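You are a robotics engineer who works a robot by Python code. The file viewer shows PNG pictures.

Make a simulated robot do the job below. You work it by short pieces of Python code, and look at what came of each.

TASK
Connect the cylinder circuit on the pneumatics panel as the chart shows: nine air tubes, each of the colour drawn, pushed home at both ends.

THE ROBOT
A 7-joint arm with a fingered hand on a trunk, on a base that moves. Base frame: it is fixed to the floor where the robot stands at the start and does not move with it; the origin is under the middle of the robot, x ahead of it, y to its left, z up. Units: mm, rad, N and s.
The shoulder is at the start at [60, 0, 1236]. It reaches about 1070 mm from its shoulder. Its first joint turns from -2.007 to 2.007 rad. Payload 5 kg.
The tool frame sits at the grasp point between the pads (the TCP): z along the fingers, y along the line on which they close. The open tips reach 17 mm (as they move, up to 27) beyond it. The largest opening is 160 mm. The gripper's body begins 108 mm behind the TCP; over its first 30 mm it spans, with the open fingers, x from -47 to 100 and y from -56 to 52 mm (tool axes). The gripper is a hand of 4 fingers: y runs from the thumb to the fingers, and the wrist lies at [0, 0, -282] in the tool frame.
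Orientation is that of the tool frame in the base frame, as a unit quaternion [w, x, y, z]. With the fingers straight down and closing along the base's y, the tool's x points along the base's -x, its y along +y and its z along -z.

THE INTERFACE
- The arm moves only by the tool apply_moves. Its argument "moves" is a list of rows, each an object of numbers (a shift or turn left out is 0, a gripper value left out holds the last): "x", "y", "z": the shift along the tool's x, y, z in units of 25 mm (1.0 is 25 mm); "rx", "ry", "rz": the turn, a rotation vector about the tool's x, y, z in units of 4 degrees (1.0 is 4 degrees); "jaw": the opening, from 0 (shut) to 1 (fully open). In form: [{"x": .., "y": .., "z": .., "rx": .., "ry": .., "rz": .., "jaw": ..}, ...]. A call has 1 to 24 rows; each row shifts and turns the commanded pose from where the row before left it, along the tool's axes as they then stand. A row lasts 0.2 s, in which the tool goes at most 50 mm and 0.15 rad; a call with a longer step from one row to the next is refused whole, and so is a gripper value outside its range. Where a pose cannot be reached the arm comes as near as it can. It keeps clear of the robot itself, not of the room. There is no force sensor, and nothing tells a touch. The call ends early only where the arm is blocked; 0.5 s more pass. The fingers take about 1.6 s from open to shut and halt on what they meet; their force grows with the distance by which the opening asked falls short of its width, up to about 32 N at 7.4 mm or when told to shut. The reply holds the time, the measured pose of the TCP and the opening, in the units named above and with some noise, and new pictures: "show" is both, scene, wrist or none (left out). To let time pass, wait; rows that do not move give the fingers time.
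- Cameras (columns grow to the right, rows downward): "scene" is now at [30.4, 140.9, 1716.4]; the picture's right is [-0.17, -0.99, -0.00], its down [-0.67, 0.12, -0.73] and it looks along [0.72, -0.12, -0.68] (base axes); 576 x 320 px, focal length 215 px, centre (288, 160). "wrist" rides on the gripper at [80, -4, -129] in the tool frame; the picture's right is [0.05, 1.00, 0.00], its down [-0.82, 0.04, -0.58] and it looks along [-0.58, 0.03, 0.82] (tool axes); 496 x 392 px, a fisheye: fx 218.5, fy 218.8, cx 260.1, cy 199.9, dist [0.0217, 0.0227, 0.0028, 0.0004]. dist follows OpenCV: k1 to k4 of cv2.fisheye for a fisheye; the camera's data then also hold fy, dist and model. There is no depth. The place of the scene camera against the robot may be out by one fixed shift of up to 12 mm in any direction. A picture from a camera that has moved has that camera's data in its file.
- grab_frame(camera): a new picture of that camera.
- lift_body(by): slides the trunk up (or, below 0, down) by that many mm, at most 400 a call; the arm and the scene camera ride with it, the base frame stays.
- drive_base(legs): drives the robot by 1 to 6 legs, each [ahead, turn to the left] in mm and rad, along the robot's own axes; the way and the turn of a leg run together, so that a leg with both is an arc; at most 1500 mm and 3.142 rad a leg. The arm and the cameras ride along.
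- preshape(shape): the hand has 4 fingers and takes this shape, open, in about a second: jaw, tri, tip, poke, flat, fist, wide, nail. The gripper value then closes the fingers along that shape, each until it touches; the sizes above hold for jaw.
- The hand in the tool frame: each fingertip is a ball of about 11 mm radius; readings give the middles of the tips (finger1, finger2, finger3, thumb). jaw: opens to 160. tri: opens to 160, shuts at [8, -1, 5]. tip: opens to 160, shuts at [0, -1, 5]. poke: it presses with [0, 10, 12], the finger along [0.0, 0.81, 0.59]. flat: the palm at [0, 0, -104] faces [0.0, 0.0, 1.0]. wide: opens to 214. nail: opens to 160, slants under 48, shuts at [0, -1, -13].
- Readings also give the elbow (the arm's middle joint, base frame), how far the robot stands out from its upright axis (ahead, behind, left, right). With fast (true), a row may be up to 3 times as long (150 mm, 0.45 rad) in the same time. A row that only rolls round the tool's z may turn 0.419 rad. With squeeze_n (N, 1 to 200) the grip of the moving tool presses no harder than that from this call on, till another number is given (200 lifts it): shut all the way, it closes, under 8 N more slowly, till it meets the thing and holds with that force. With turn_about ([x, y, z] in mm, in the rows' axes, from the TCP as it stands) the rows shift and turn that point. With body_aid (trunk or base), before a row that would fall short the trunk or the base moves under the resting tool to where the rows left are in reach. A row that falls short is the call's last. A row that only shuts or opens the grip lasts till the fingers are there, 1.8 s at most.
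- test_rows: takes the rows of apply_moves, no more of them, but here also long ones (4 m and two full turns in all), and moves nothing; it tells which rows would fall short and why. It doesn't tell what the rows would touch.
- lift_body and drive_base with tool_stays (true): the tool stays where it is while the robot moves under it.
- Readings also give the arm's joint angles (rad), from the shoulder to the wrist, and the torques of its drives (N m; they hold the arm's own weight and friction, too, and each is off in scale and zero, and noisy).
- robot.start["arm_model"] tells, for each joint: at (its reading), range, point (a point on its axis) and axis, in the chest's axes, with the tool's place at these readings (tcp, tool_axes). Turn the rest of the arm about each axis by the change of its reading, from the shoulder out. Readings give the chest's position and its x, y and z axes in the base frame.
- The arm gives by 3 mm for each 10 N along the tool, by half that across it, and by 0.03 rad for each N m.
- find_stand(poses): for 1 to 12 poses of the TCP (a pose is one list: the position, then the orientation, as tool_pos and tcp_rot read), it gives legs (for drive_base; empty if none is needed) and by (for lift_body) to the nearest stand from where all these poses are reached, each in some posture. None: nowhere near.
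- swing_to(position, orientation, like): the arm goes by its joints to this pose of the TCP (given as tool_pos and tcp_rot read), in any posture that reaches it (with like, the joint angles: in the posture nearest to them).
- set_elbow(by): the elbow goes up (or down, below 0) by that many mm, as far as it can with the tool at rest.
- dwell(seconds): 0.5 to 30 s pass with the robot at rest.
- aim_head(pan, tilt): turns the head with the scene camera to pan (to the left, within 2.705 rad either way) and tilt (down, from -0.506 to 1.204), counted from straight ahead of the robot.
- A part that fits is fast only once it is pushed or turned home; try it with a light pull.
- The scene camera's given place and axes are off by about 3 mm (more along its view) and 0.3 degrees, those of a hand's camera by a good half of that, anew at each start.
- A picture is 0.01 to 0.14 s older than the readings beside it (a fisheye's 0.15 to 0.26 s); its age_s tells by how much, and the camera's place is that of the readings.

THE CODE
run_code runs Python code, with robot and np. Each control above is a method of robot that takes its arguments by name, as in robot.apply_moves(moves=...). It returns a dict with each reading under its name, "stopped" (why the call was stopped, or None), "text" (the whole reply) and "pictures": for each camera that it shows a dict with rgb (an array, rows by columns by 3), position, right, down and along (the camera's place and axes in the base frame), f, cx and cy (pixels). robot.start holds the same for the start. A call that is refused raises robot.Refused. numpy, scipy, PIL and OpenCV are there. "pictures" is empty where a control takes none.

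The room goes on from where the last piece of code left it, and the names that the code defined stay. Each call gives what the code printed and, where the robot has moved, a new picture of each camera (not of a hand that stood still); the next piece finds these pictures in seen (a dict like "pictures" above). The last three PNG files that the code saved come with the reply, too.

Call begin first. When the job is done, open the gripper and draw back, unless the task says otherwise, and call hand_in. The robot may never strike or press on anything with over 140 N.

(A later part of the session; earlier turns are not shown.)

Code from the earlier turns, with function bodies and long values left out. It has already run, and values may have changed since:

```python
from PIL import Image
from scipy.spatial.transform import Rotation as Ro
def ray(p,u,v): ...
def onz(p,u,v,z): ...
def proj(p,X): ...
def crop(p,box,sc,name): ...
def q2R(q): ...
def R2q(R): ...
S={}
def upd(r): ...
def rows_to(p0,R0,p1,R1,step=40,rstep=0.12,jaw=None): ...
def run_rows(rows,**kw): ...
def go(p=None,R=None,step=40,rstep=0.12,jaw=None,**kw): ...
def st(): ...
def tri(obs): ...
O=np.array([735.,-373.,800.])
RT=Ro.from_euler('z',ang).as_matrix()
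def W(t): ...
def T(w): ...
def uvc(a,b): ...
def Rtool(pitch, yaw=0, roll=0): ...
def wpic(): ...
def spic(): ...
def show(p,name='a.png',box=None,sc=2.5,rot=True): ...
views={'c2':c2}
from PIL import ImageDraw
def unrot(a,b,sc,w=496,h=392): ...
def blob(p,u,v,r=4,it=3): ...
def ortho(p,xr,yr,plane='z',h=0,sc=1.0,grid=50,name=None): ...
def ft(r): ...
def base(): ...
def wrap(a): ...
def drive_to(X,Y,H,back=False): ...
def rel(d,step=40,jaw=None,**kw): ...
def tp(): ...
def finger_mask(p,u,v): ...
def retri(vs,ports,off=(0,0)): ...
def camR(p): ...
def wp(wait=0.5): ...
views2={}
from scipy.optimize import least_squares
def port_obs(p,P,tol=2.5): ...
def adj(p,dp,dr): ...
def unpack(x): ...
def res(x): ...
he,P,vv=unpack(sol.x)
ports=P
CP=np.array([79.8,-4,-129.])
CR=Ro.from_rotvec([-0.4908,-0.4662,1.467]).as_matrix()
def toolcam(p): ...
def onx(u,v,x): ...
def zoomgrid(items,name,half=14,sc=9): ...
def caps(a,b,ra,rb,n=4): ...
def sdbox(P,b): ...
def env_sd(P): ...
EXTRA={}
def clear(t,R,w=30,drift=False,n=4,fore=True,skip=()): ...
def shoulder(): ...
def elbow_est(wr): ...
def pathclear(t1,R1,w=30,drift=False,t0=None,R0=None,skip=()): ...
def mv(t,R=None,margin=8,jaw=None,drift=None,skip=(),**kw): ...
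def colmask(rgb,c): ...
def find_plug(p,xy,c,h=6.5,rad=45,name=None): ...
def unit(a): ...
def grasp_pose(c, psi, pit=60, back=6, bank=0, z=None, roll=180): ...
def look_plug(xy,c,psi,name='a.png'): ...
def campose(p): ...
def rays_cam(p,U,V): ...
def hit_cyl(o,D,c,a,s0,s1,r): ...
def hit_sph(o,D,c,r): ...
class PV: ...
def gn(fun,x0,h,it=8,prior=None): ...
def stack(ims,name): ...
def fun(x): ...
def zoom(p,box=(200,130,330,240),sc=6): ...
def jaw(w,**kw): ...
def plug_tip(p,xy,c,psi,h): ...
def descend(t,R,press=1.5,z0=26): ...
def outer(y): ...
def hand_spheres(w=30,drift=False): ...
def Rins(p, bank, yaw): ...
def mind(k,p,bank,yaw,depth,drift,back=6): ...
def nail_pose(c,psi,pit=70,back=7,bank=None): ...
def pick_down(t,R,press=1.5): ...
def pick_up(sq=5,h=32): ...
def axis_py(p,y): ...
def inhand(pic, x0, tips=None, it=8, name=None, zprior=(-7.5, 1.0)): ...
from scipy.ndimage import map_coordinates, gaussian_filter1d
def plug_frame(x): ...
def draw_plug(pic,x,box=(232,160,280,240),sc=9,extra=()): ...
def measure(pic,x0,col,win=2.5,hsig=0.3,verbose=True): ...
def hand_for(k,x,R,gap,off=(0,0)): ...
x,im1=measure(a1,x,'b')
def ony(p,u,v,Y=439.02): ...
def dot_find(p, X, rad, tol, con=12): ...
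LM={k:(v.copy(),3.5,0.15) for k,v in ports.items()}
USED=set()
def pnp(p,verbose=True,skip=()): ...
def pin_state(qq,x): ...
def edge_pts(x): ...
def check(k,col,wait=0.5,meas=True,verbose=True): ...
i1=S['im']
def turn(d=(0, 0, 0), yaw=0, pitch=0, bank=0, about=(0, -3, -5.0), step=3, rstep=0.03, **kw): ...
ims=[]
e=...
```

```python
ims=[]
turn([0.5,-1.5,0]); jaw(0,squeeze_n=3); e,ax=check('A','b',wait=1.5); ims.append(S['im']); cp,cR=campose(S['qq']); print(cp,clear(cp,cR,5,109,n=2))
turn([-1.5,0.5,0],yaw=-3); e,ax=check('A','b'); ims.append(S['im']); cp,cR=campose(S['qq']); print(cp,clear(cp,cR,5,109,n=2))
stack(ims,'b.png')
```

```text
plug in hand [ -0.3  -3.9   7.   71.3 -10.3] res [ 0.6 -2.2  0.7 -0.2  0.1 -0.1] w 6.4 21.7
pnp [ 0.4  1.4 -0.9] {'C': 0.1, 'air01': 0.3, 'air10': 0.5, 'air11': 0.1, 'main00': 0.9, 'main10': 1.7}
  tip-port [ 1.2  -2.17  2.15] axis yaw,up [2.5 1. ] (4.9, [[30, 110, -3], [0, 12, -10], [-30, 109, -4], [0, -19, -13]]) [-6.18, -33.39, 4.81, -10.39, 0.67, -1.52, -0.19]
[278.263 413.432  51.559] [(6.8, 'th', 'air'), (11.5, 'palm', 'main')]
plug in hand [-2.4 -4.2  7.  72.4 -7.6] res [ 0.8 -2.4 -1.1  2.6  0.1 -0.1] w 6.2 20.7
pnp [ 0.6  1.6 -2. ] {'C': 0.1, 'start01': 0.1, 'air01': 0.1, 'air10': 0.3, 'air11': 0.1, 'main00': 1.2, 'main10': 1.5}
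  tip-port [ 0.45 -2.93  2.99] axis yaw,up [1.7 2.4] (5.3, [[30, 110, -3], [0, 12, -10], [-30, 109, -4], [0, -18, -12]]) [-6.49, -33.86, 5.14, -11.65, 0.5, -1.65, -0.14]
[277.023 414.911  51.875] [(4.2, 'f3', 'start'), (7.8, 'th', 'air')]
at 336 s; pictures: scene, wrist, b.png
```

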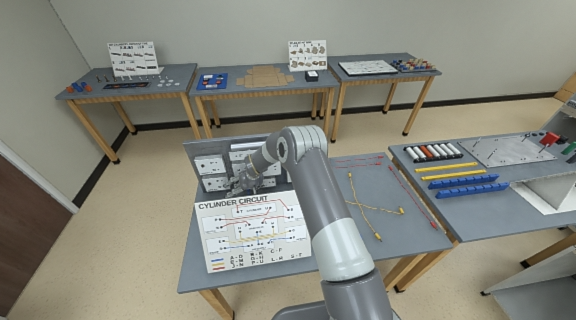

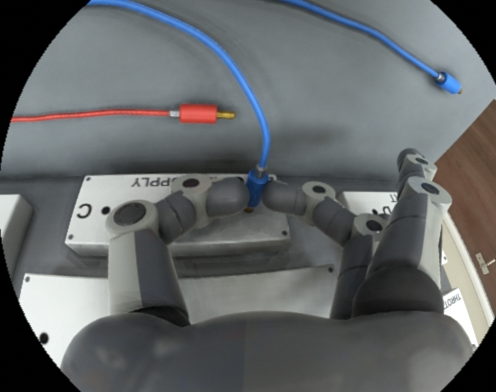

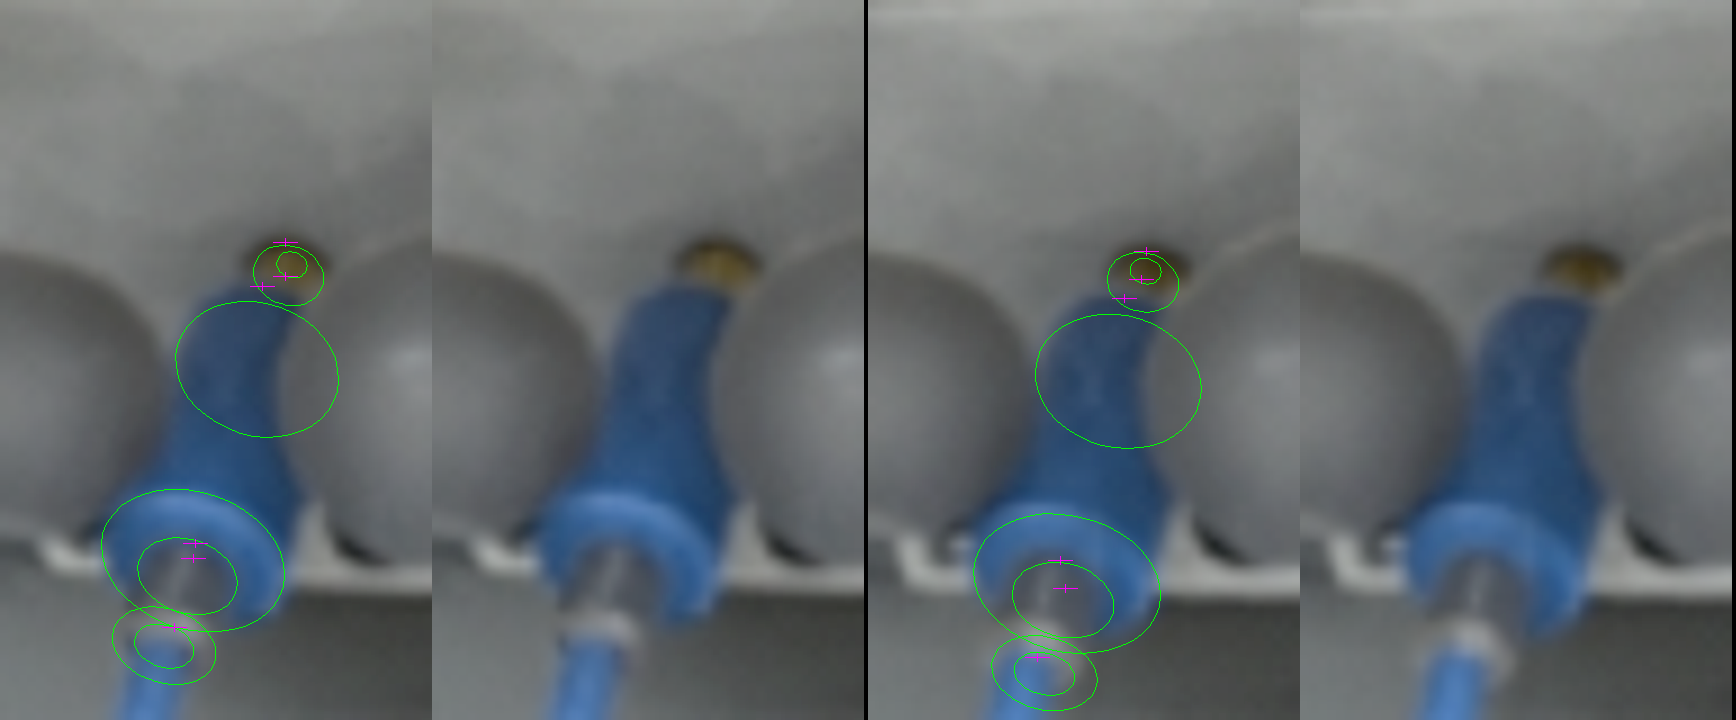

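```python
r=jaw(22); a1=wp(1.0); print(ft(S['r'])); S['drift']=False
turn([0,-4,22],step=5); a2=wp(); qq=pnp(a2,skip='A')
stack([zoom(a1,sc=6),zoom(a2,sc=6)],'b.png')
```

```text
(338.9, 22.6, [[30, 125, -14], [0, 21, -12], [-30, 122, -14], [-1, -24, -14]])
pnp [-0.2 -0.3 -2.7] {'C': 0.0, 'D': 0.0, 'H': 0.1, 'M': 0.1, 'air01': 0.1, 'air11': 0.2}
at 341 s; pictures: scene, wrist, b.png
```

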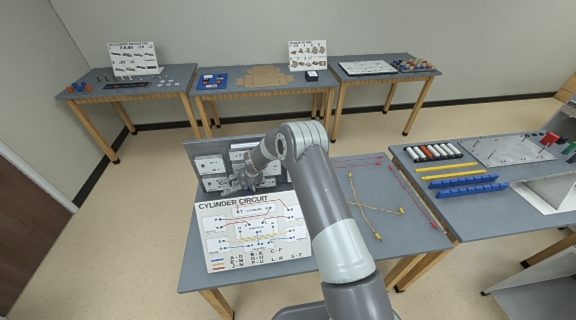

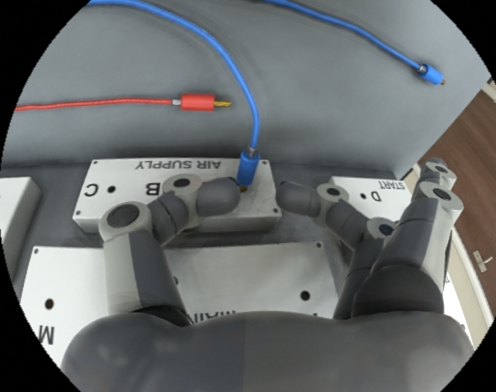

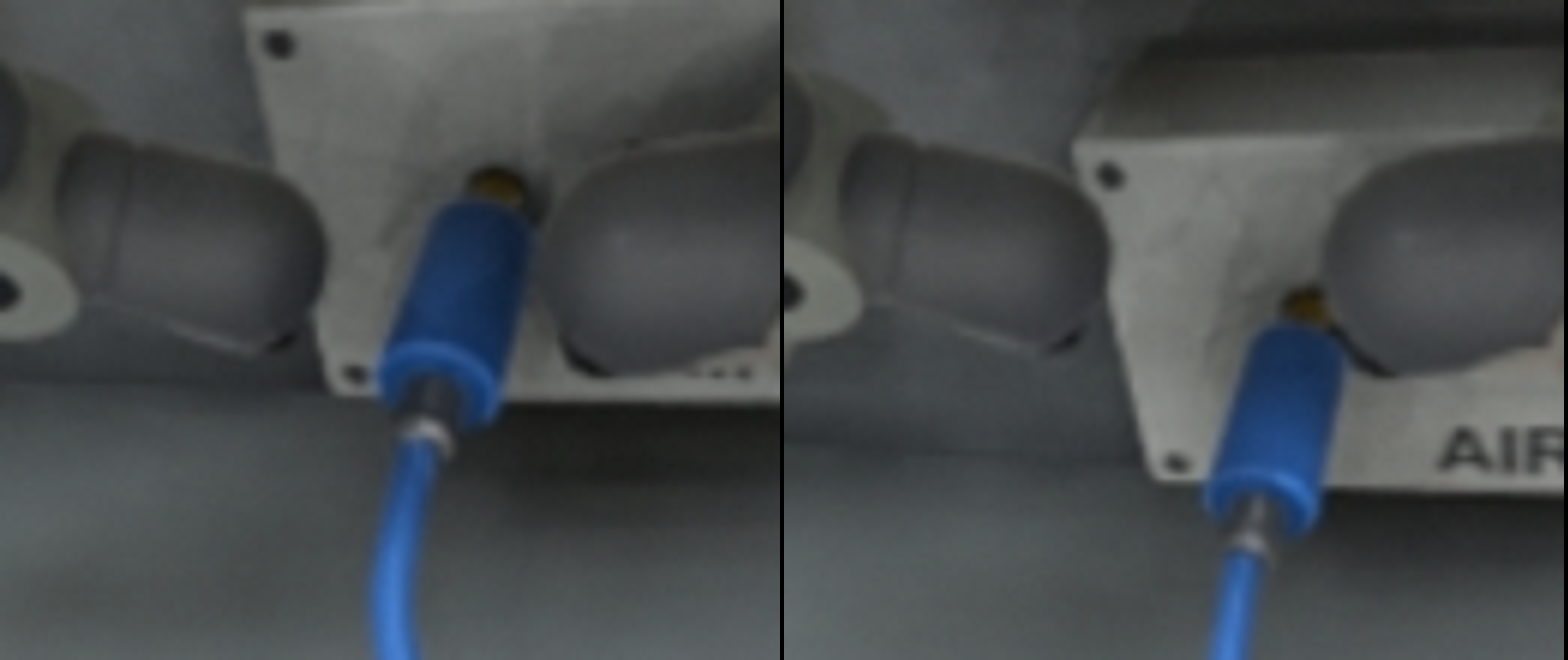

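```python
def seat(k,col,p=None,d0=5,verbose=False):
    p=wp() if p is None else p; qq=pnp(p,verbose,skip=(k,)); I=p['rgb'].astype(float); o=T(qq['position'])
    a=np.array([0,1.,0]); v=o-(ports[k]-[0,20,0]); n=v-a*(v@a); n/=np.linalg.norm(n)
    def pts(d):
        c=ports[k]+a*(d-27); out=[]
        for s_,r_,b in((12.2,5.7,1.0),(-13.1,3.5,0),(-20,2.,0)):
            q=c+a*s_+n*r_; dd=q-o; dd/=np.linalg.norm(dd); up=n-dd*(n@dd); up/=np.linalg.norm(up); out.append(W(q+up*b))
        return np.array(out)
    def samp(UV): return np.stack([map_coordinates(I[...,j],[UV[...,1],UV[...,0]],order=3,mode='nearest') for j in range(3)],-1)
    ds=np.arange(-3,19,0.1); UV=np.array([proj(qq,pts(d)) for d in ds]); dr=UV[-1,1]-UV[0,1]; dr/=np.linalg.norm(dr); lat=np.array([dr[1],-dr[0]])
    C=np.mean([samp(UV+lat*o_) for o_ in(-.6,0,.6)],0); m=colmask(C,col) if col!='y' else (np.minimum(C[...,0],C[...,1])-C[...,2])/(C.sum(-1)+30)/0.12
    g=gaussian_filter1d(m,6,axis=0,order=1)*[-1,1,-1]
    j=(g[:,1]+g[:,2]+0.5*g[:,0]).argmax(); est=[ds[(g[:,i]*(np.abs(ds-ds[j])<3)).argmax()] for i in range(3)]; d=ds[j]
    uv=proj(qq,W(ports[k]-[0,20,0])); box=np.array([int(uv[0])-28,int(uv[1])-36,int(uv[0])+28,int(uv[1])+36]); sc=8
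    raw=np.array(Image.fromarray(p['rgb']).crop(tuple(box)).resize((56*sc,72*sc),Image.BICUBIC)); raw=(255*(raw/255.)**0.7).astype(np.uint8); im=Image.fromarray(raw.copy()); dw=ImageDraw.Draw(im)
    th=np.linspace(0,2*np.pi,40)[:,None]; c=ports[k]+a*(d-27)
    for cc,r_,cl_ in((ports[k],3.5,(255,0,255)),(c+a*12.5,6.5,(0,255,0)),(c-a*12,6.5,(0,255,0)),(c-a*20,3.5,(0,255,0))):
        P_=cc+r_*(np.cos(th)*[1,0,0]+np.sin(th)*[0,0,1]); dw.line([tuple(z) for z in (proj(qq,P_@RT.T+O)-box[:2]+0.5)*sc],fill=cl_)
    S['im']=np.hstack([np.array(im)[::-1,::-1],raw[::-1,::-1]]); S['qq']=qq; S['pic']=p
    print('seat',k,'depth',round(d,1),np.round(est,1),'view',round(np.degrees(np.arcsin(v@n/np.linalg.norm(v))))); return d
seat('A','b',a1); i1=S['im']; seat('A','b',a2); i2=S['im']
mv(ports['A']+[0,-42,95],Rins(78,5,3)); seat('A','b',verbose=True); stack([i1,S['im']],'b.png')
```

```text
seat A depth -0.9 [ 2.  -0.3 -1.8] view 38
seat A depth -0.1 [ 2.8  0.4 -0.6] view 43
pnp [ 0.4  0.7 -0.5] {'B': 0.1, 'C': 0.1, 'D': 0.0, 'E': 0.1, 'F': 0.1, 'G': 0.0, 'H': 0.1, 'J': 0.1, 'M': 0.1, 'R': 0.0, 'thrL01': 0.2, 'ret01': 0.2, 'air01': 0.2, 'air11': 0.0, 'main01': 0.1, 'main10': 1.2, 'main11': 0.1, 'cyl10': 0.5}
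seat A depth 1.7 [4.  1.8 1. ] view 58
at 342 s; pictures: scene, wrist, b.png
```

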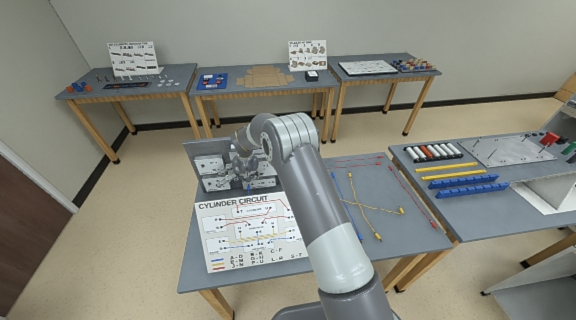

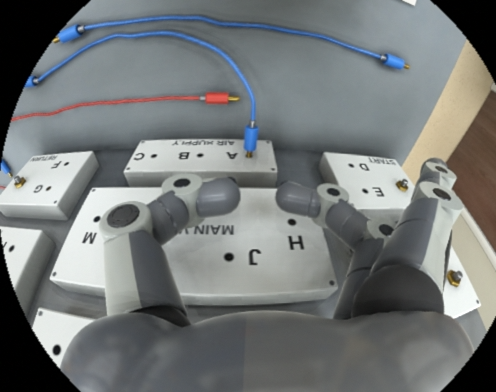

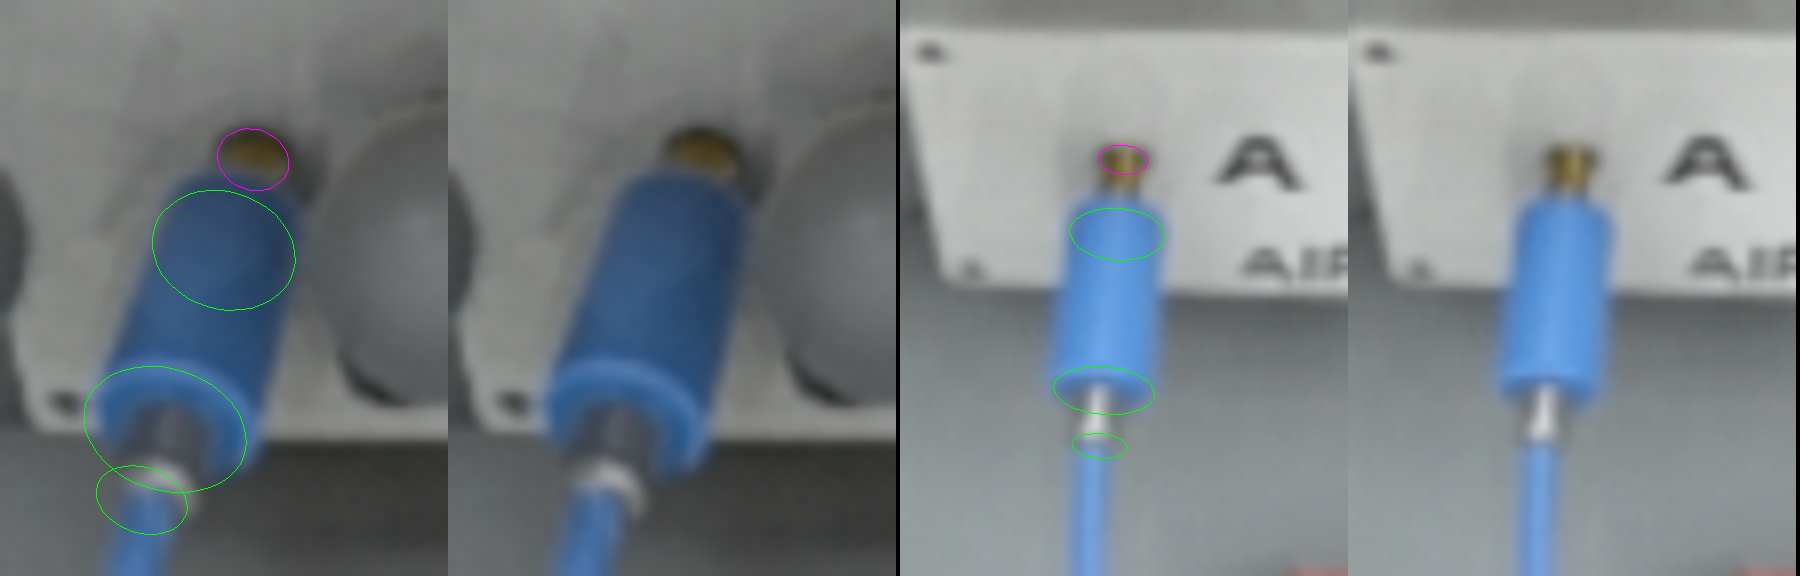

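```python
for k_ in('main00','main10'): LM[k_][0][2]=110.0
TB=np.array([0,-0.5,5.2])   # middle of the gap between the two balls, tip shape
def push_pose(k,R,dy,dz=0,dx=0): return ports[k]+[dx,dy,dz]-RT.T@R@TB
def gapinfo(k):
    cp,cR=campose(S['qq']); f_=S['r']['fingertips']; g=np.array([0,(f_[1][1]-11+f_[3][1]+12.5)/2,5.2]); S['g']=g
    return cp+RT.T@cR@TB-ports[k]
R=Rins(62,6,2)
mv(ports['A']+[0,-55,95],Rins(68,6,2))
upd(robot.preshape(shape='tip')); jaw(18,squeeze_n=200)
mv(push_pose('A',R,-49,35),R,step=15); 
mv(push_pose('A',R,-51,0),R,step=8,margin=5); seat('A','b',verbose=True); print(gapinfo('A'),ft(S['r'])); i1=S['im']
stack([i1,zoom(S['pic'],sc=5)],'b.png')
```

```text
pnp [-0.3 -0.3 -2.9] {'D': 0.1, 'F': 0.1, 'G': 0.1, 'ret01': 0.2, 'air01': 0.3, 'air11': 0.1, 'main00': 0.2, 'main10': 0.2}
seat A depth -1.9 [-0.1 -1.8  1.1] view 25
[ -0.85  -50.377  -3.764] (350.2, 17.9, [[30, 124, -15], [0, 19, 7], [-30, 124, -15], [0, -22, 4]])
at 350 s; pictures: scene, wrist, b.png
```

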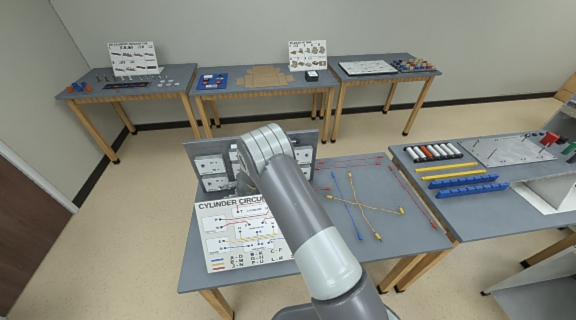

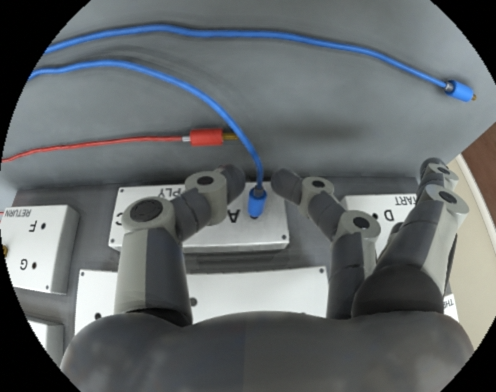

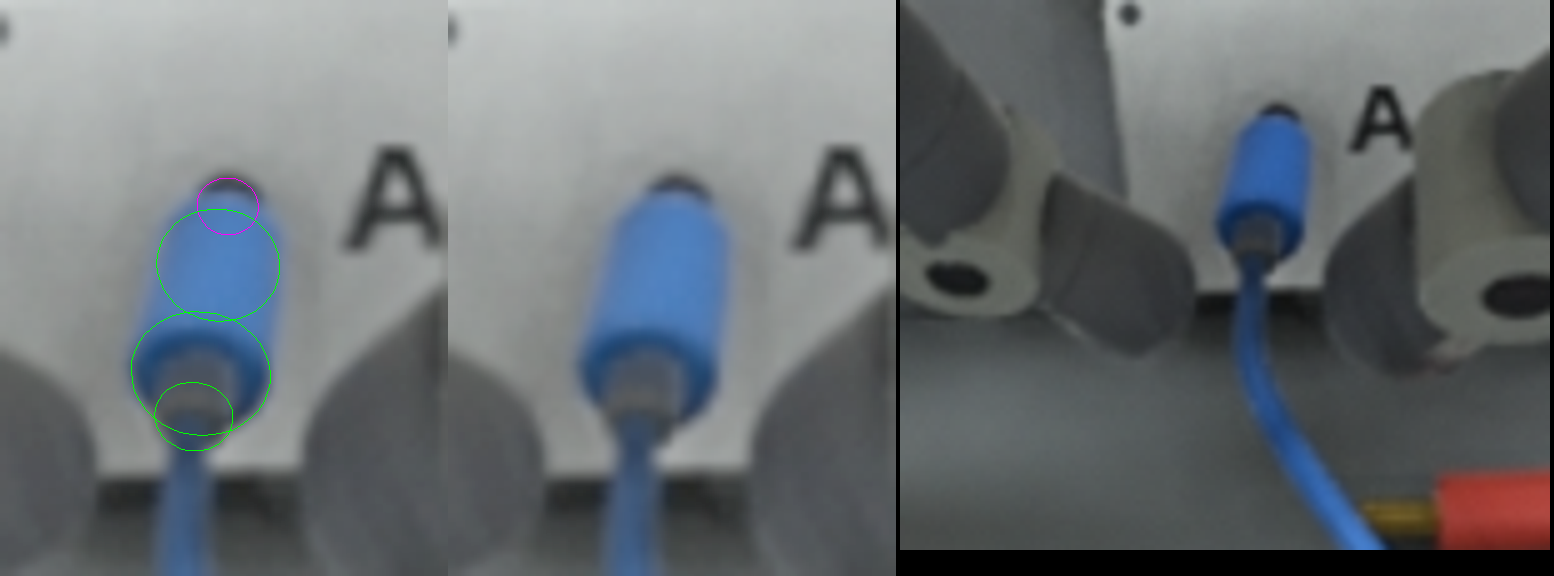

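```python
ims=[]
jaw(7.5); 
for d_ in ([0.5,5,1],[0,3,1],[0,4,0.5]):
    turn(d_,step=2); seat('A','b'); print(gapinfo('A'),ft(S['r']),S['r']['joint torques']); ims.append(zoom(S['pic'],box=(220,150,300,240),sc=6))
stack(ims,'b.png')
```

```text
seat A depth -1.2 [ 0.6 -1.2 -2.7] view 26
[ -0.389 -45.852  -2.753] (352.6, 8.1, [[30, 125, -15], [0, 15, 6], [-30, 124, -15], [0, -16, 4]]) [-4.64, -30.49, -1.49, -9.84, 0.49, -1.19, -0.1]
seat A depth -0.3 [ 1.4 -0.2 -2.2] view 27
[ -0.404 -42.993  -0.903] (353.9, 7.8, [[30, 125, -15], [0, 15, 6], [-30, 124, -15], [0, -17, 3]]) [-4.54, -31.79, -1.98, -9.73, 0.36, -1.7, -0.11]
seat A depth -2.0 [ 0.9 -2.   1. ] view 28
[ -1.176 -38.703  -0.003] (355.5, 8.7, [[30, 125, -15], [0, 15, 7], [-30, 124, -15], [0, -18, 4]]) [-3.27, -31.57, -1.76, -10.8, 0.45, -1.66, -0.06]
at 355 s; pictures: scene, wrist, b.png
```

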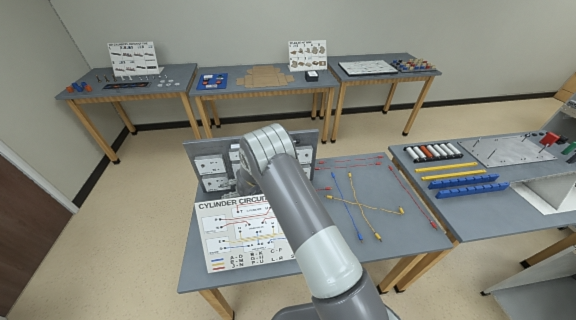

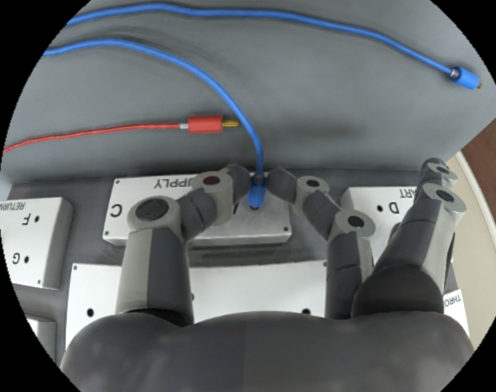

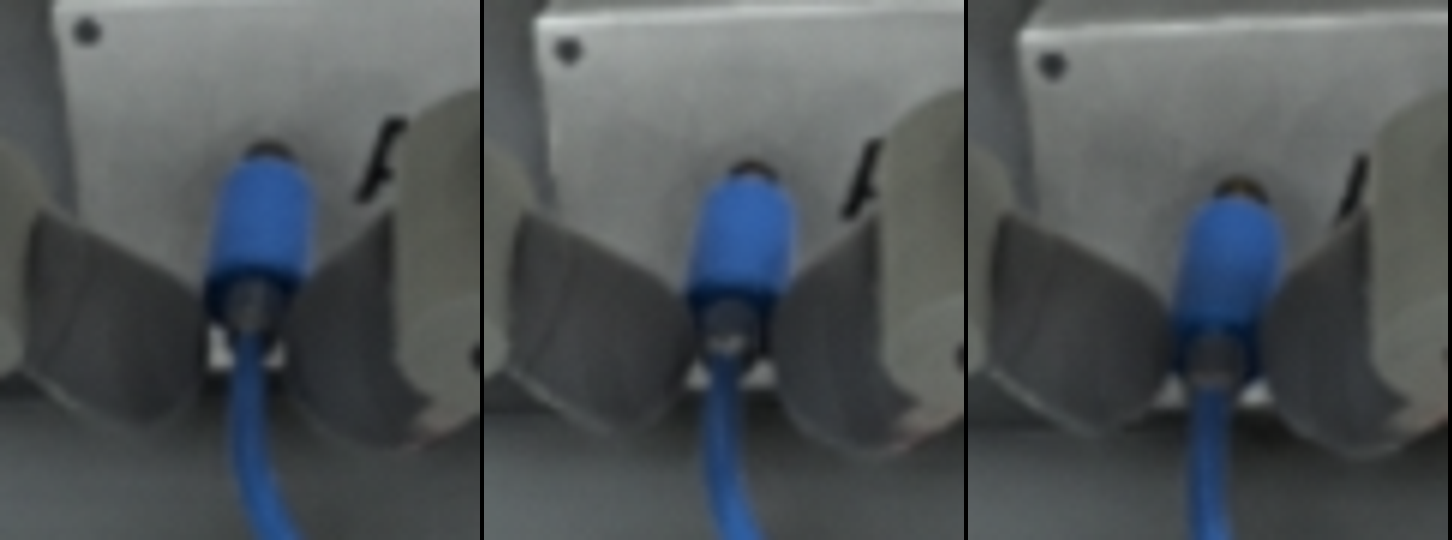

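```python
jaw(16); turn([0,-9,-2],step=3); seat('A','b'); print(gapinfo('A'),ft(S['r'])); pnow=S['pic']; tnow=S['r']['fingertips']
def ball_view(p,cs,rs_,sc=9,half=26):
    tc=toolcam(p); out=[]
    for c,r_ in zip(cs,rs_):
        c=np.array(c,float); uv=proj(tc,c); box=np.array([int(uv[0])-half,int(uv[1])-half,int(uv[0])+half,int(uv[1])+half])
        raw=np.array(Image.fromarray(p['rgb']).crop(tuple(box)).resize((2*half*sc,)*2,Image.BICUBIC)); im=Image.fromarray((255*(raw/255.)**0.7).astype(np.uint8))
        d=c-CP; D=np.linalg.norm(d); d/=D; e1=np.cross(d,[0,1,0]); e1/=np.linalg.norm(e1); e2=np.cross(d,e1); th=np.linspace(0,2*np.pi,60)[:,None]
        P_=c-d*r_*r_/D+r_*np.sqrt(1-(r_/D)**2)*(np.cos(th)*e1+np.sin(th)*e2)
        ImageDraw.Draw(im).line([tuple(z) for z in (proj(tc,P_)-box[:2]+0.5)*sc],fill=(0,255,0)); out.append(np.array(im)[::-1,::-1])
    return np.hstack(out)
print(tnow)
r1=ball_view(views['RR'],[(0,90.5,6.3),(0,-92.5,4.2)],[11,12.5],sc=7); r2=ball_view(pnow,[(0,tnow[1][1],6.2),(0,tnow[3][1],4.1)],[11,12.5],sc=7)
r3=ball_view(a2,[(0,21.3,-12),(0,-24.3,-14)],[11,12.5],sc=7); r4=ball_view(views2['a'],[(0,90.5,6.3),(0,-92.5,4.2)],[11,12.5],sc=7)
Image.fromarray(np.vstack([np.hstack([r1,r4]),np.hstack([r2,r3])])).save('b.png')
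```

```text
seat A depth -1.6 [-0.1 -1.4 -2.4] view 26
[ -0.433 -47.057  -2.938] (357.9, 17.8, [[30, 125, -15], [0, 18, 6], [-30, 124, -15], [0, -21, 4]])
[[29.5, 125.0, -15.4], [-0.4, 17.8, 6.1], [-29.9, 123.6, -14.7], [0.3, -21.2, 4.0]]
at 358 s; pictures: scene, wrist, b.png
```

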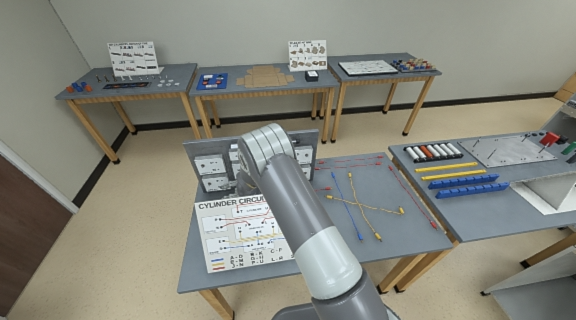

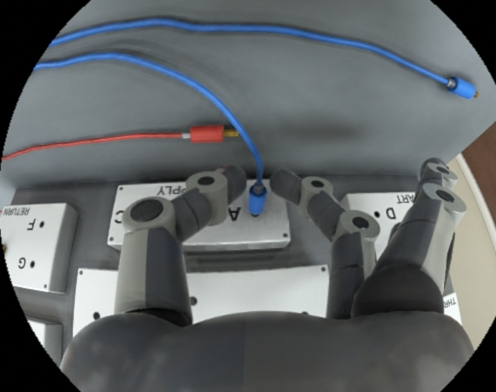

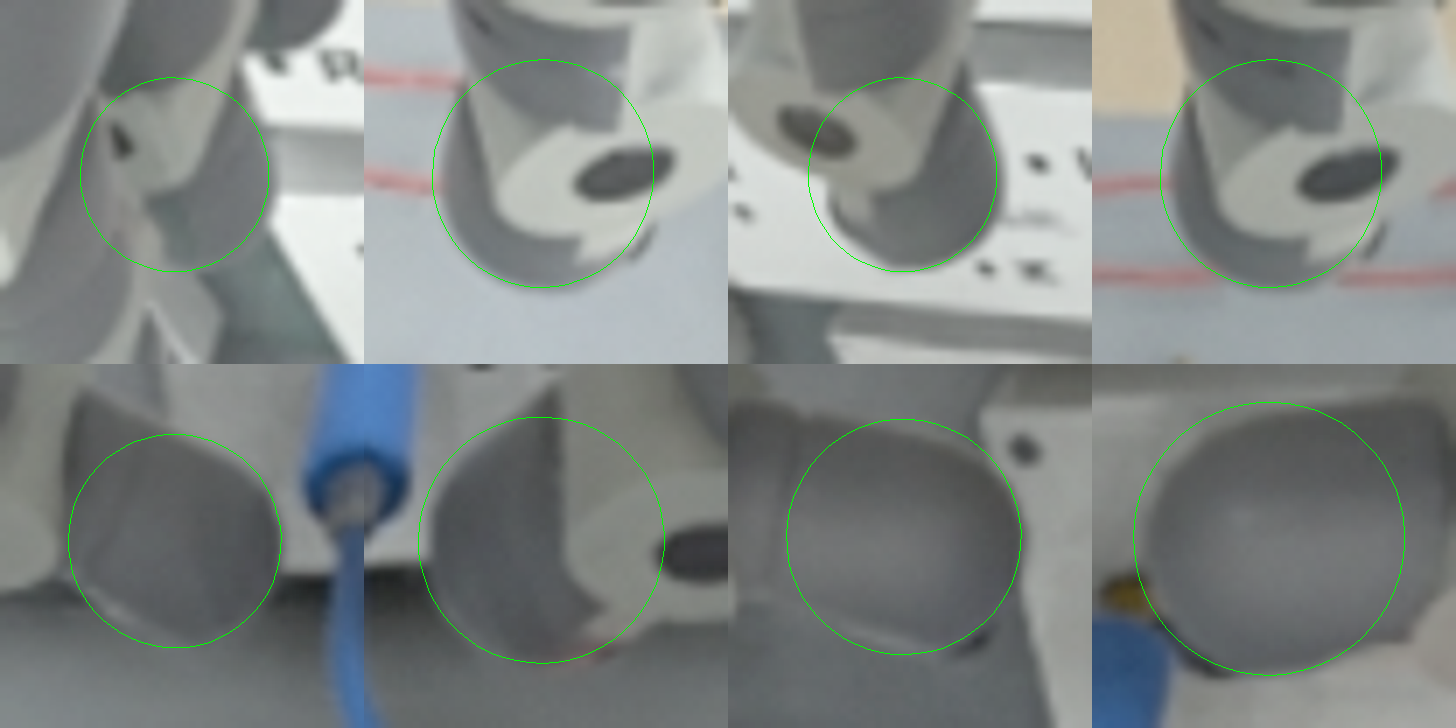

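```python
ims=[]
turn([0,0,-0.7]); jaw(4)
for d_ in ([0,3,0],[0,3,0.3],[0,3,0.7]):
    turn(d_,step=2); seat('A','b'); print(gapinfo('A'),ft(S['r']),S['r']['joint torques']); ims.append(zoom(S['pic'],box=(220,150,300,240),sc=6))
stack(ims,'b.png')
```

```text
seat A depth -2.1 [ 0.8 -2.1  0.9] view 26
[ -0.403 -46.462  -4.129] (361.1, 5.0, [[30, 94, 6], [0, 10, 6], [-30, 94, 4], [0, -15, 3]]) [-2.61, -33.19, -2.77, -12.11, 0.37, -2.27, -0.11]
seat A depth -0.5 [ 1.7 -0.5 -2.2] view 26
[ -1.09  -44.923  -3.608] (362.5, 5.7, [[30, 96, 4], [-1, 11, 5], [-30, 95, 4], [0, -15, 3]]) [-2.72, -32.86, -3.24, -13.72, 0.44, -2.74, -0.06]
seat A depth 3.7 [6.6 3.8 1. ] view 27
[ -1.05  -42.318  -2.649] (363.6, 5.6, [[30, 95, 5], [0, 12, 6], [-30, 95, 5], [0, -15, 3]]) [-2.5, -33.45, -3.07, -13.55, 0.22, -2.76, 0.02]
at 364 s; pictures: scene, wrist, b.png
```

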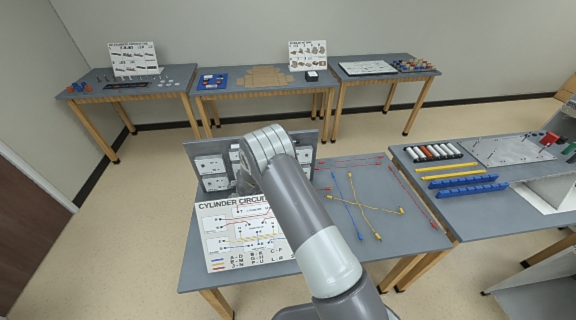

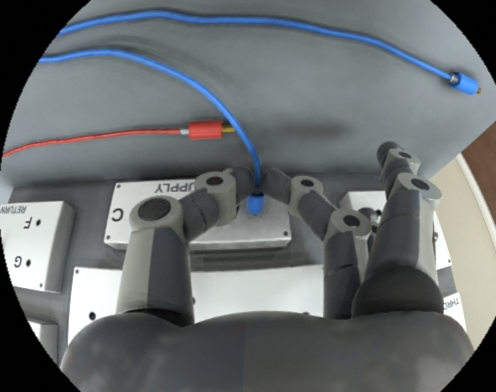

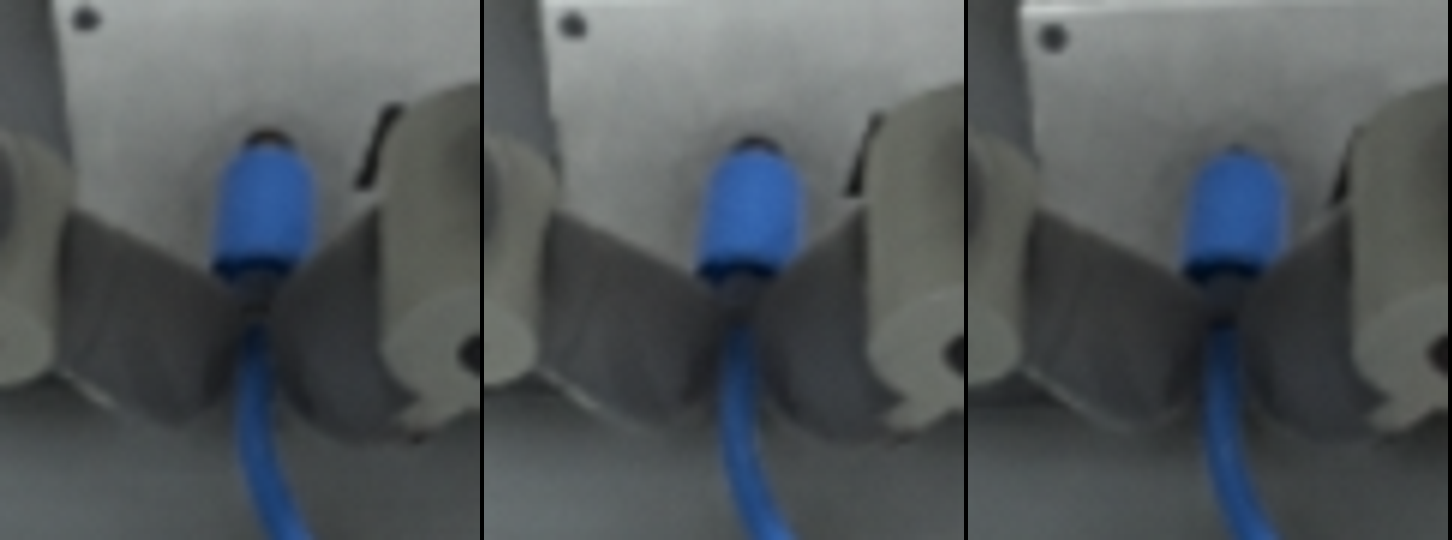

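```python
ims=[]
for d_,yw in (([0.3,3,1],1.5),([0.2,3,0.5],1),([0,2.5,0],0),([0,2,0],0)):
    turn(d_,yaw=yw,step=2,about=TB); seat('A','b'); cp,cR=campose(S['qq']); print(gapinfo('A'),ft(S['r']),S['r']['joint torques'],clear(cp,cR,5,True,n=1)); ims.append(zoom(S['pic'],box=(220,150,300,240),sc=5))
stack(ims,'b.png')
```

```text
seat A depth 6.1 [9.  6.1 3.2] view 28
[ -0.253 -40.382  -1.946] (364.8, 5.6, [[30, 95, 5], [0, 12, 6], [-30, 95, 5], [0, -15, 3]]) [-1.59, -34.75, -3.17, -15.1, 0.28, -3.4, 0.04] [(8.7, 'f3', 'start')]
seat A depth 6.8 [8.8 6.5 3.9] view 28
[  0.103 -39.373  -1.99 ] (366.0, 5.7, [[30, 95, 5], [0, 12, 6], [-30, 95, 5], [0, -15, 3]]) [-1.24, -35.95, -4.5, -17.24, 0.27, -4.13, -0.22] [(8.7, 'f3', 'start')]
seat A depth 7.0 [8.9 7.3 4.1] view 29
[  0.06  -38.12   -1.484] (367.4, 5.7, [[30, 95, 5], [0, 12, 6], [-30, 95, 5], [0, -15, 3]]) [-1.0, -36.59, -4.84, -19.22, 0.18, -4.72, -0.17] [(7.3, 'f3', 'start')]
seat A depth 7.6 [9.9 7.9 4.7] view 29
[ -0.065 -37.248  -1.638] (368.5, 6.0, [[30, 95, 5], [0, 11, 6], [-30, 95, 5], [0, -14, 2]]) [0.1, -37.95, -5.35, -21.06, 0.14, -5.47, -0.17] [(6.3, 'f3', 'start')]
at 368 s; pictures: scene, wrist, b.png
```

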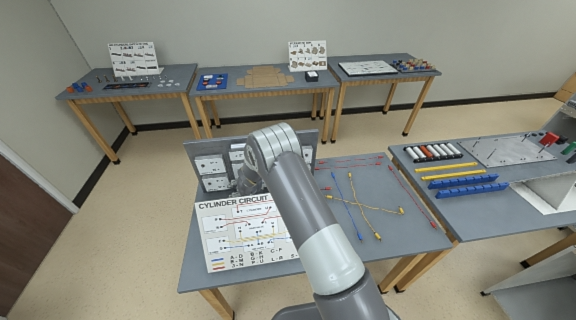

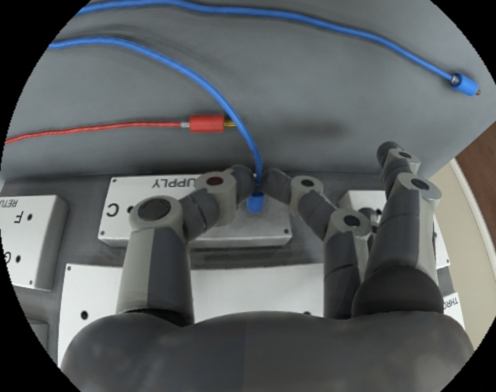

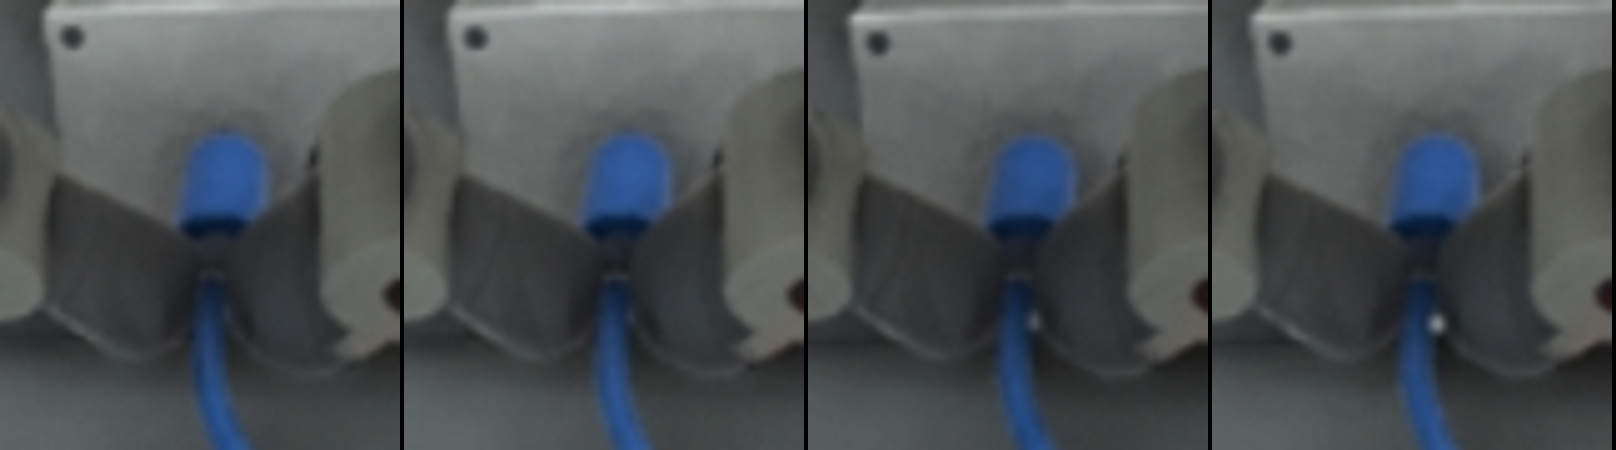

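```python
ims=[]
for d_,yw in (([0,0.5,2.0],0),([0,3,0.5],0),([0,3,0],0)):
    turn(d_,yaw=yw,step=2,about=TB); seat('A','b'); cp,cR=campose(S['qq']); print(gapinfo('A'),ft(S['r']),S['r']['joint torques'],clear(cp,cR,5,True,n=1)); ims.append(zoom(S['pic'],box=(220,150,300,240),sc=5))
stack(ims,'b.png')
```

```text
seat A depth 13.7 [15.2 15.  12.2] view 30
[  0.064 -33.5     0.255] (369.8, 5.7, [[30, 95, 5], [0, 11, 6], [-30, 95, 5], [0, -14, 3]]) [-2.15, -35.38, -3.2, -17.8, 0.15, -4.13, -0.19] [(2.7, 'f3', 'start')]
seat A depth 16.0 [15.6 16.6 13.1] view 30
[ -0.069 -33.165   0.473] (371.0, 5.7, [[30, 95, 5], [0, 11, 6], [-30, 95, 5], [0, -14, 3]]) [-0.5, -38.26, -4.87, -20.28, 0.02, -5.19, -0.21] [(2.3, 'f3', 'start')]
seat A depth 14.0 [14.8 14.8 11.1] view 30
[  0.026 -32.824  -0.279] (372.3, 6.1, [[30, 95, 5], [0, 11, 6], [-30, 95, 5], [0, -15, 3]]) [0.92, -38.35, -5.09, -21.63, 0.07, -5.88, -0.21] [(1.9, 'f3', 'start')]
at 372 s; pictures: scene, wrist, b.png
```

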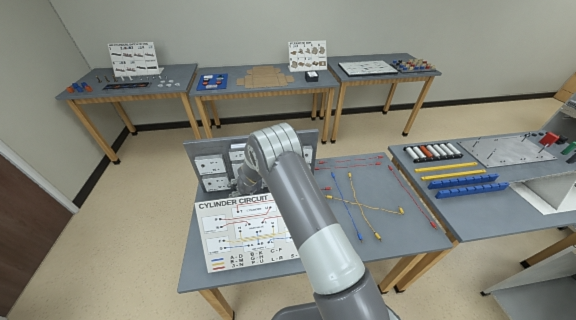

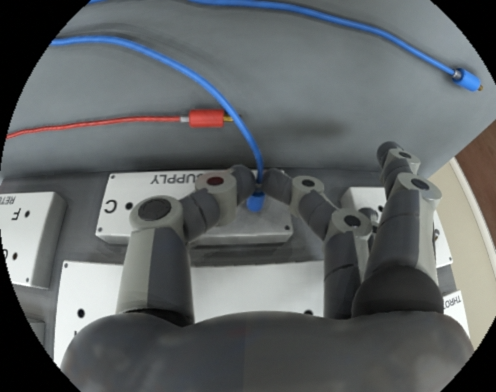

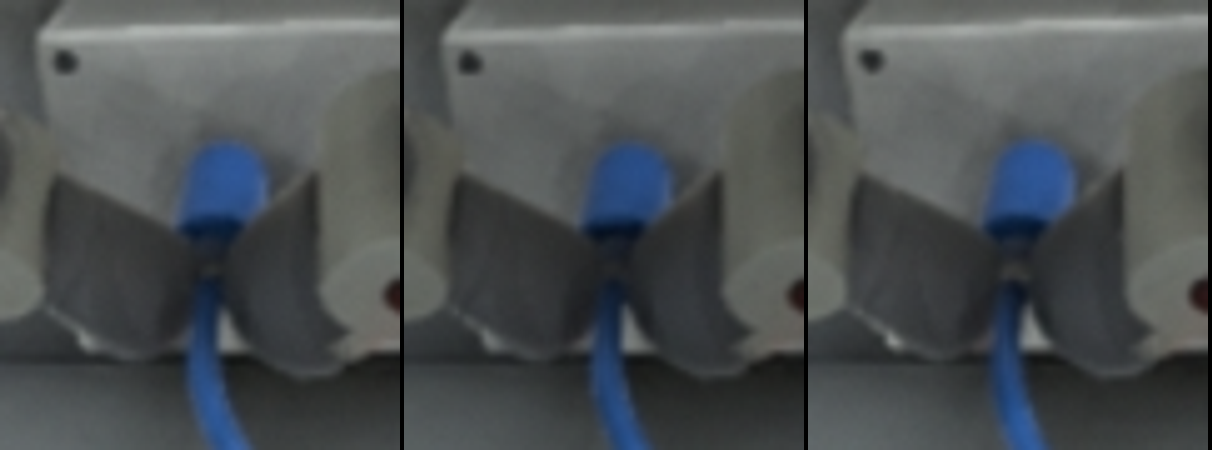

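```python
turn([0,-11,-1],step=3); seat('A','b'); print(gapinfo('A'),ft(S['r']),S['r']['joint torques'])
turn([0,-5,0],step=2); seat('A','b'); print(gapinfo('A'),ft(S['r']),S['r']['joint torques'])
jaw(20); turn([0,-6,30],step=8)
mv(ports['A']+[0,-45,95],Rins(78,5,3)); seat('A','b',verbose=True); i1=S['im']
mv(ports['A']+[60,-52,70],Rins(80,25,3)); seat('A','b',verbose=True); stack([i1,S['im']],'b.png'); show(S['pic'],sc=2)
```

```text
seat A depth 14.7 [15.2 15.2 11.8] view 30
[ -0.208 -33.915   0.442] (373.9, 4.6, [[31, 98, 3], [0, 12, 6], [-30, 98, 4], [0, -15, 4]]) [-2.87, -31.98, -2.11, -12.56, 0.14, -2.38, -0.1]
seat A depth 15.7 [15.  15.9 12.8] view 29
[ -0.107 -36.394   0.606] (375.5, 4.5, [[30, 110, -4], [0, 12, 6], [-30, 109, -2], [0, -15, 4]]) [-3.74, -29.6, -1.19, -8.4, 0.31, -0.76, 0.02]
go err [-1.565  1.553  2.067] 0.008
pnp [-0.1  1.1 -0.7] {'B': 0.1, 'C': 0.1, 'D': 0.0, 'E': 0.1, 'F': 0.1, 'G': 0.1, 'H': 0.1, 'J': 0.0, 'M': 0.1, 'R': 0.1, 'start11': 0.4, 'thrL01': 0.2, 'ret01': 0.2, 'air01': 0.1, 'air11': 0.2, 'main10': 0.3, 'main11': 0.2, 'cyl10': 0.5}
seat A depth 13.5 [14.  13.7 13. ] view 58
pnp [ 1.4  0.4 -2. ] {'D': 0.1, 'E': 0.1, 'F': 0.1, 'G': 0.1, 'J': 0.2, 'K': 0.2, 'L': 0.1, 'start11': 0.2, 'ret01': 0.1, 'air10': 0.6, 'main00': 0.2}
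seat A depth 13.2 [10.3 13.7 12.7] view 57
at 382 s; pictures: scene, wrist, b.png, a.png
```

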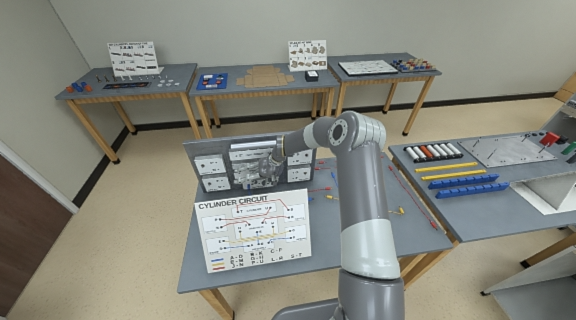

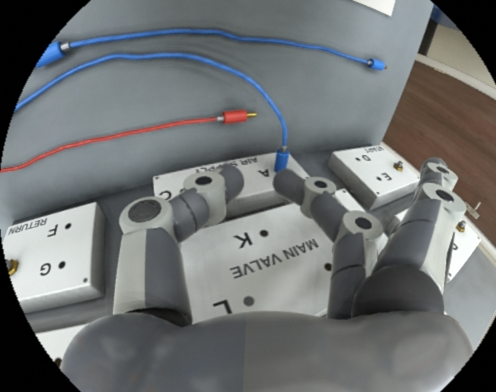

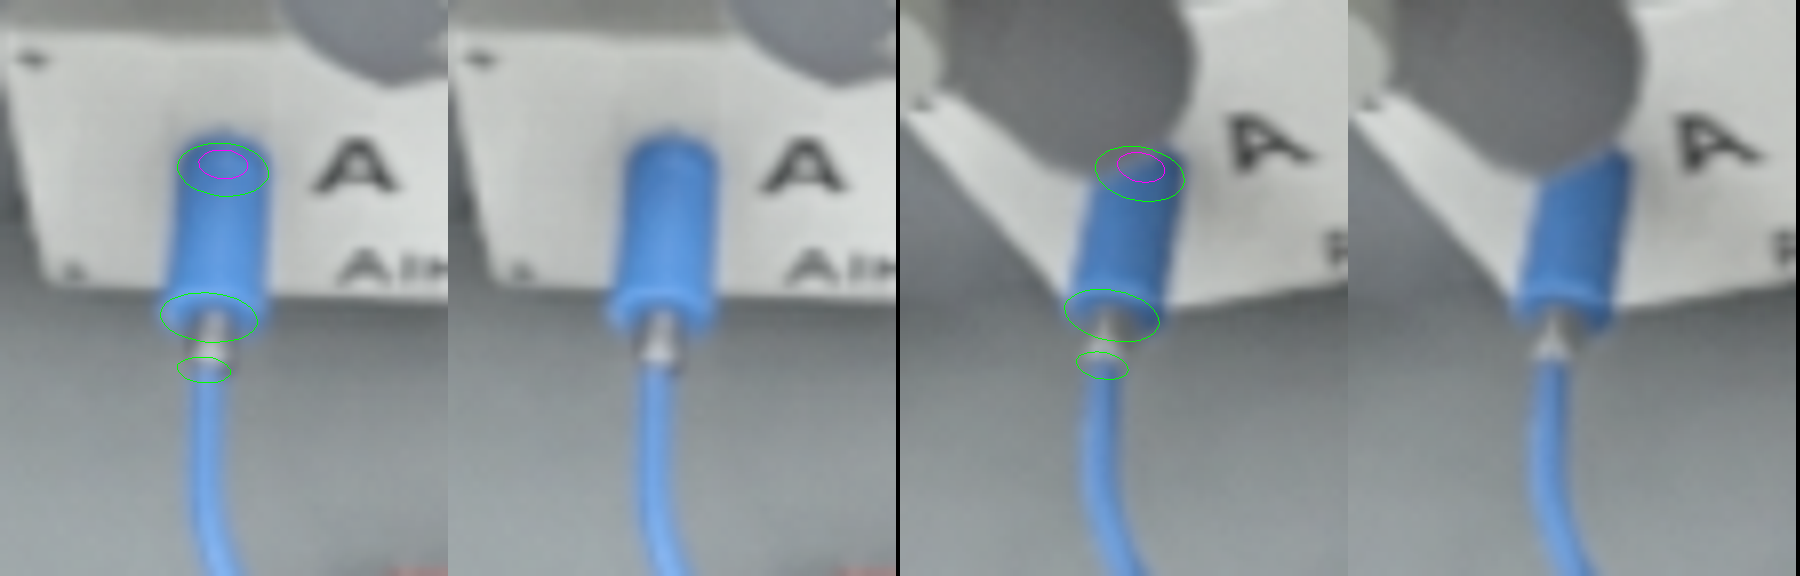

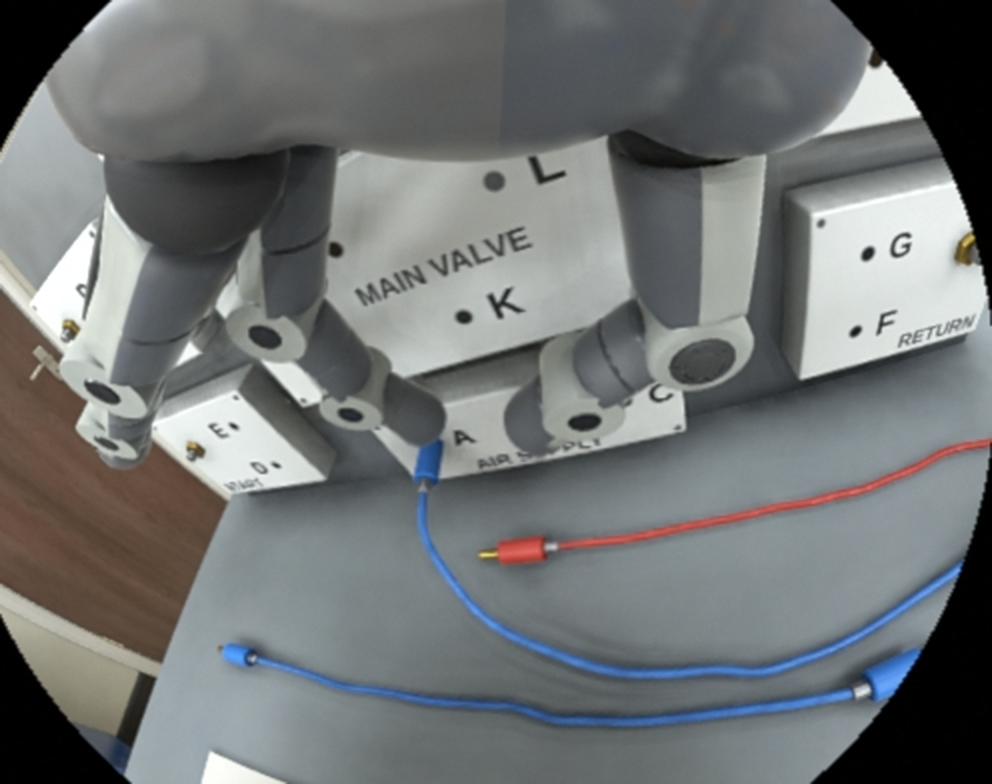

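```python
def mark(k):
    USED.add(k); EXTRA['plug'+k]=(np.array([ports[k]+[0,-y,0] for y in(4,12,20,28,34)]),6.5)
mark('A')
def survey(X,name='a.png',Y=345,Z=330,xr=None,sc=2.0,pit=80):
    mv([X,Y,Z],Rtool(pit,0,180)); p=wp(); xr=xr or (X-300,X+300)
    ortho(p,xr,(150,470),h=6.5,sc=sc,name=name); S['sv']=p; return p
mv(ports['A']+[60,-70,160],Rins(80,0,0))
upd(robot.preshape(shape='nail')); jaw(24)
p=survey(560,Z=250)
```

```text
at 389 s; pictures: scene, wrist, a.png
```

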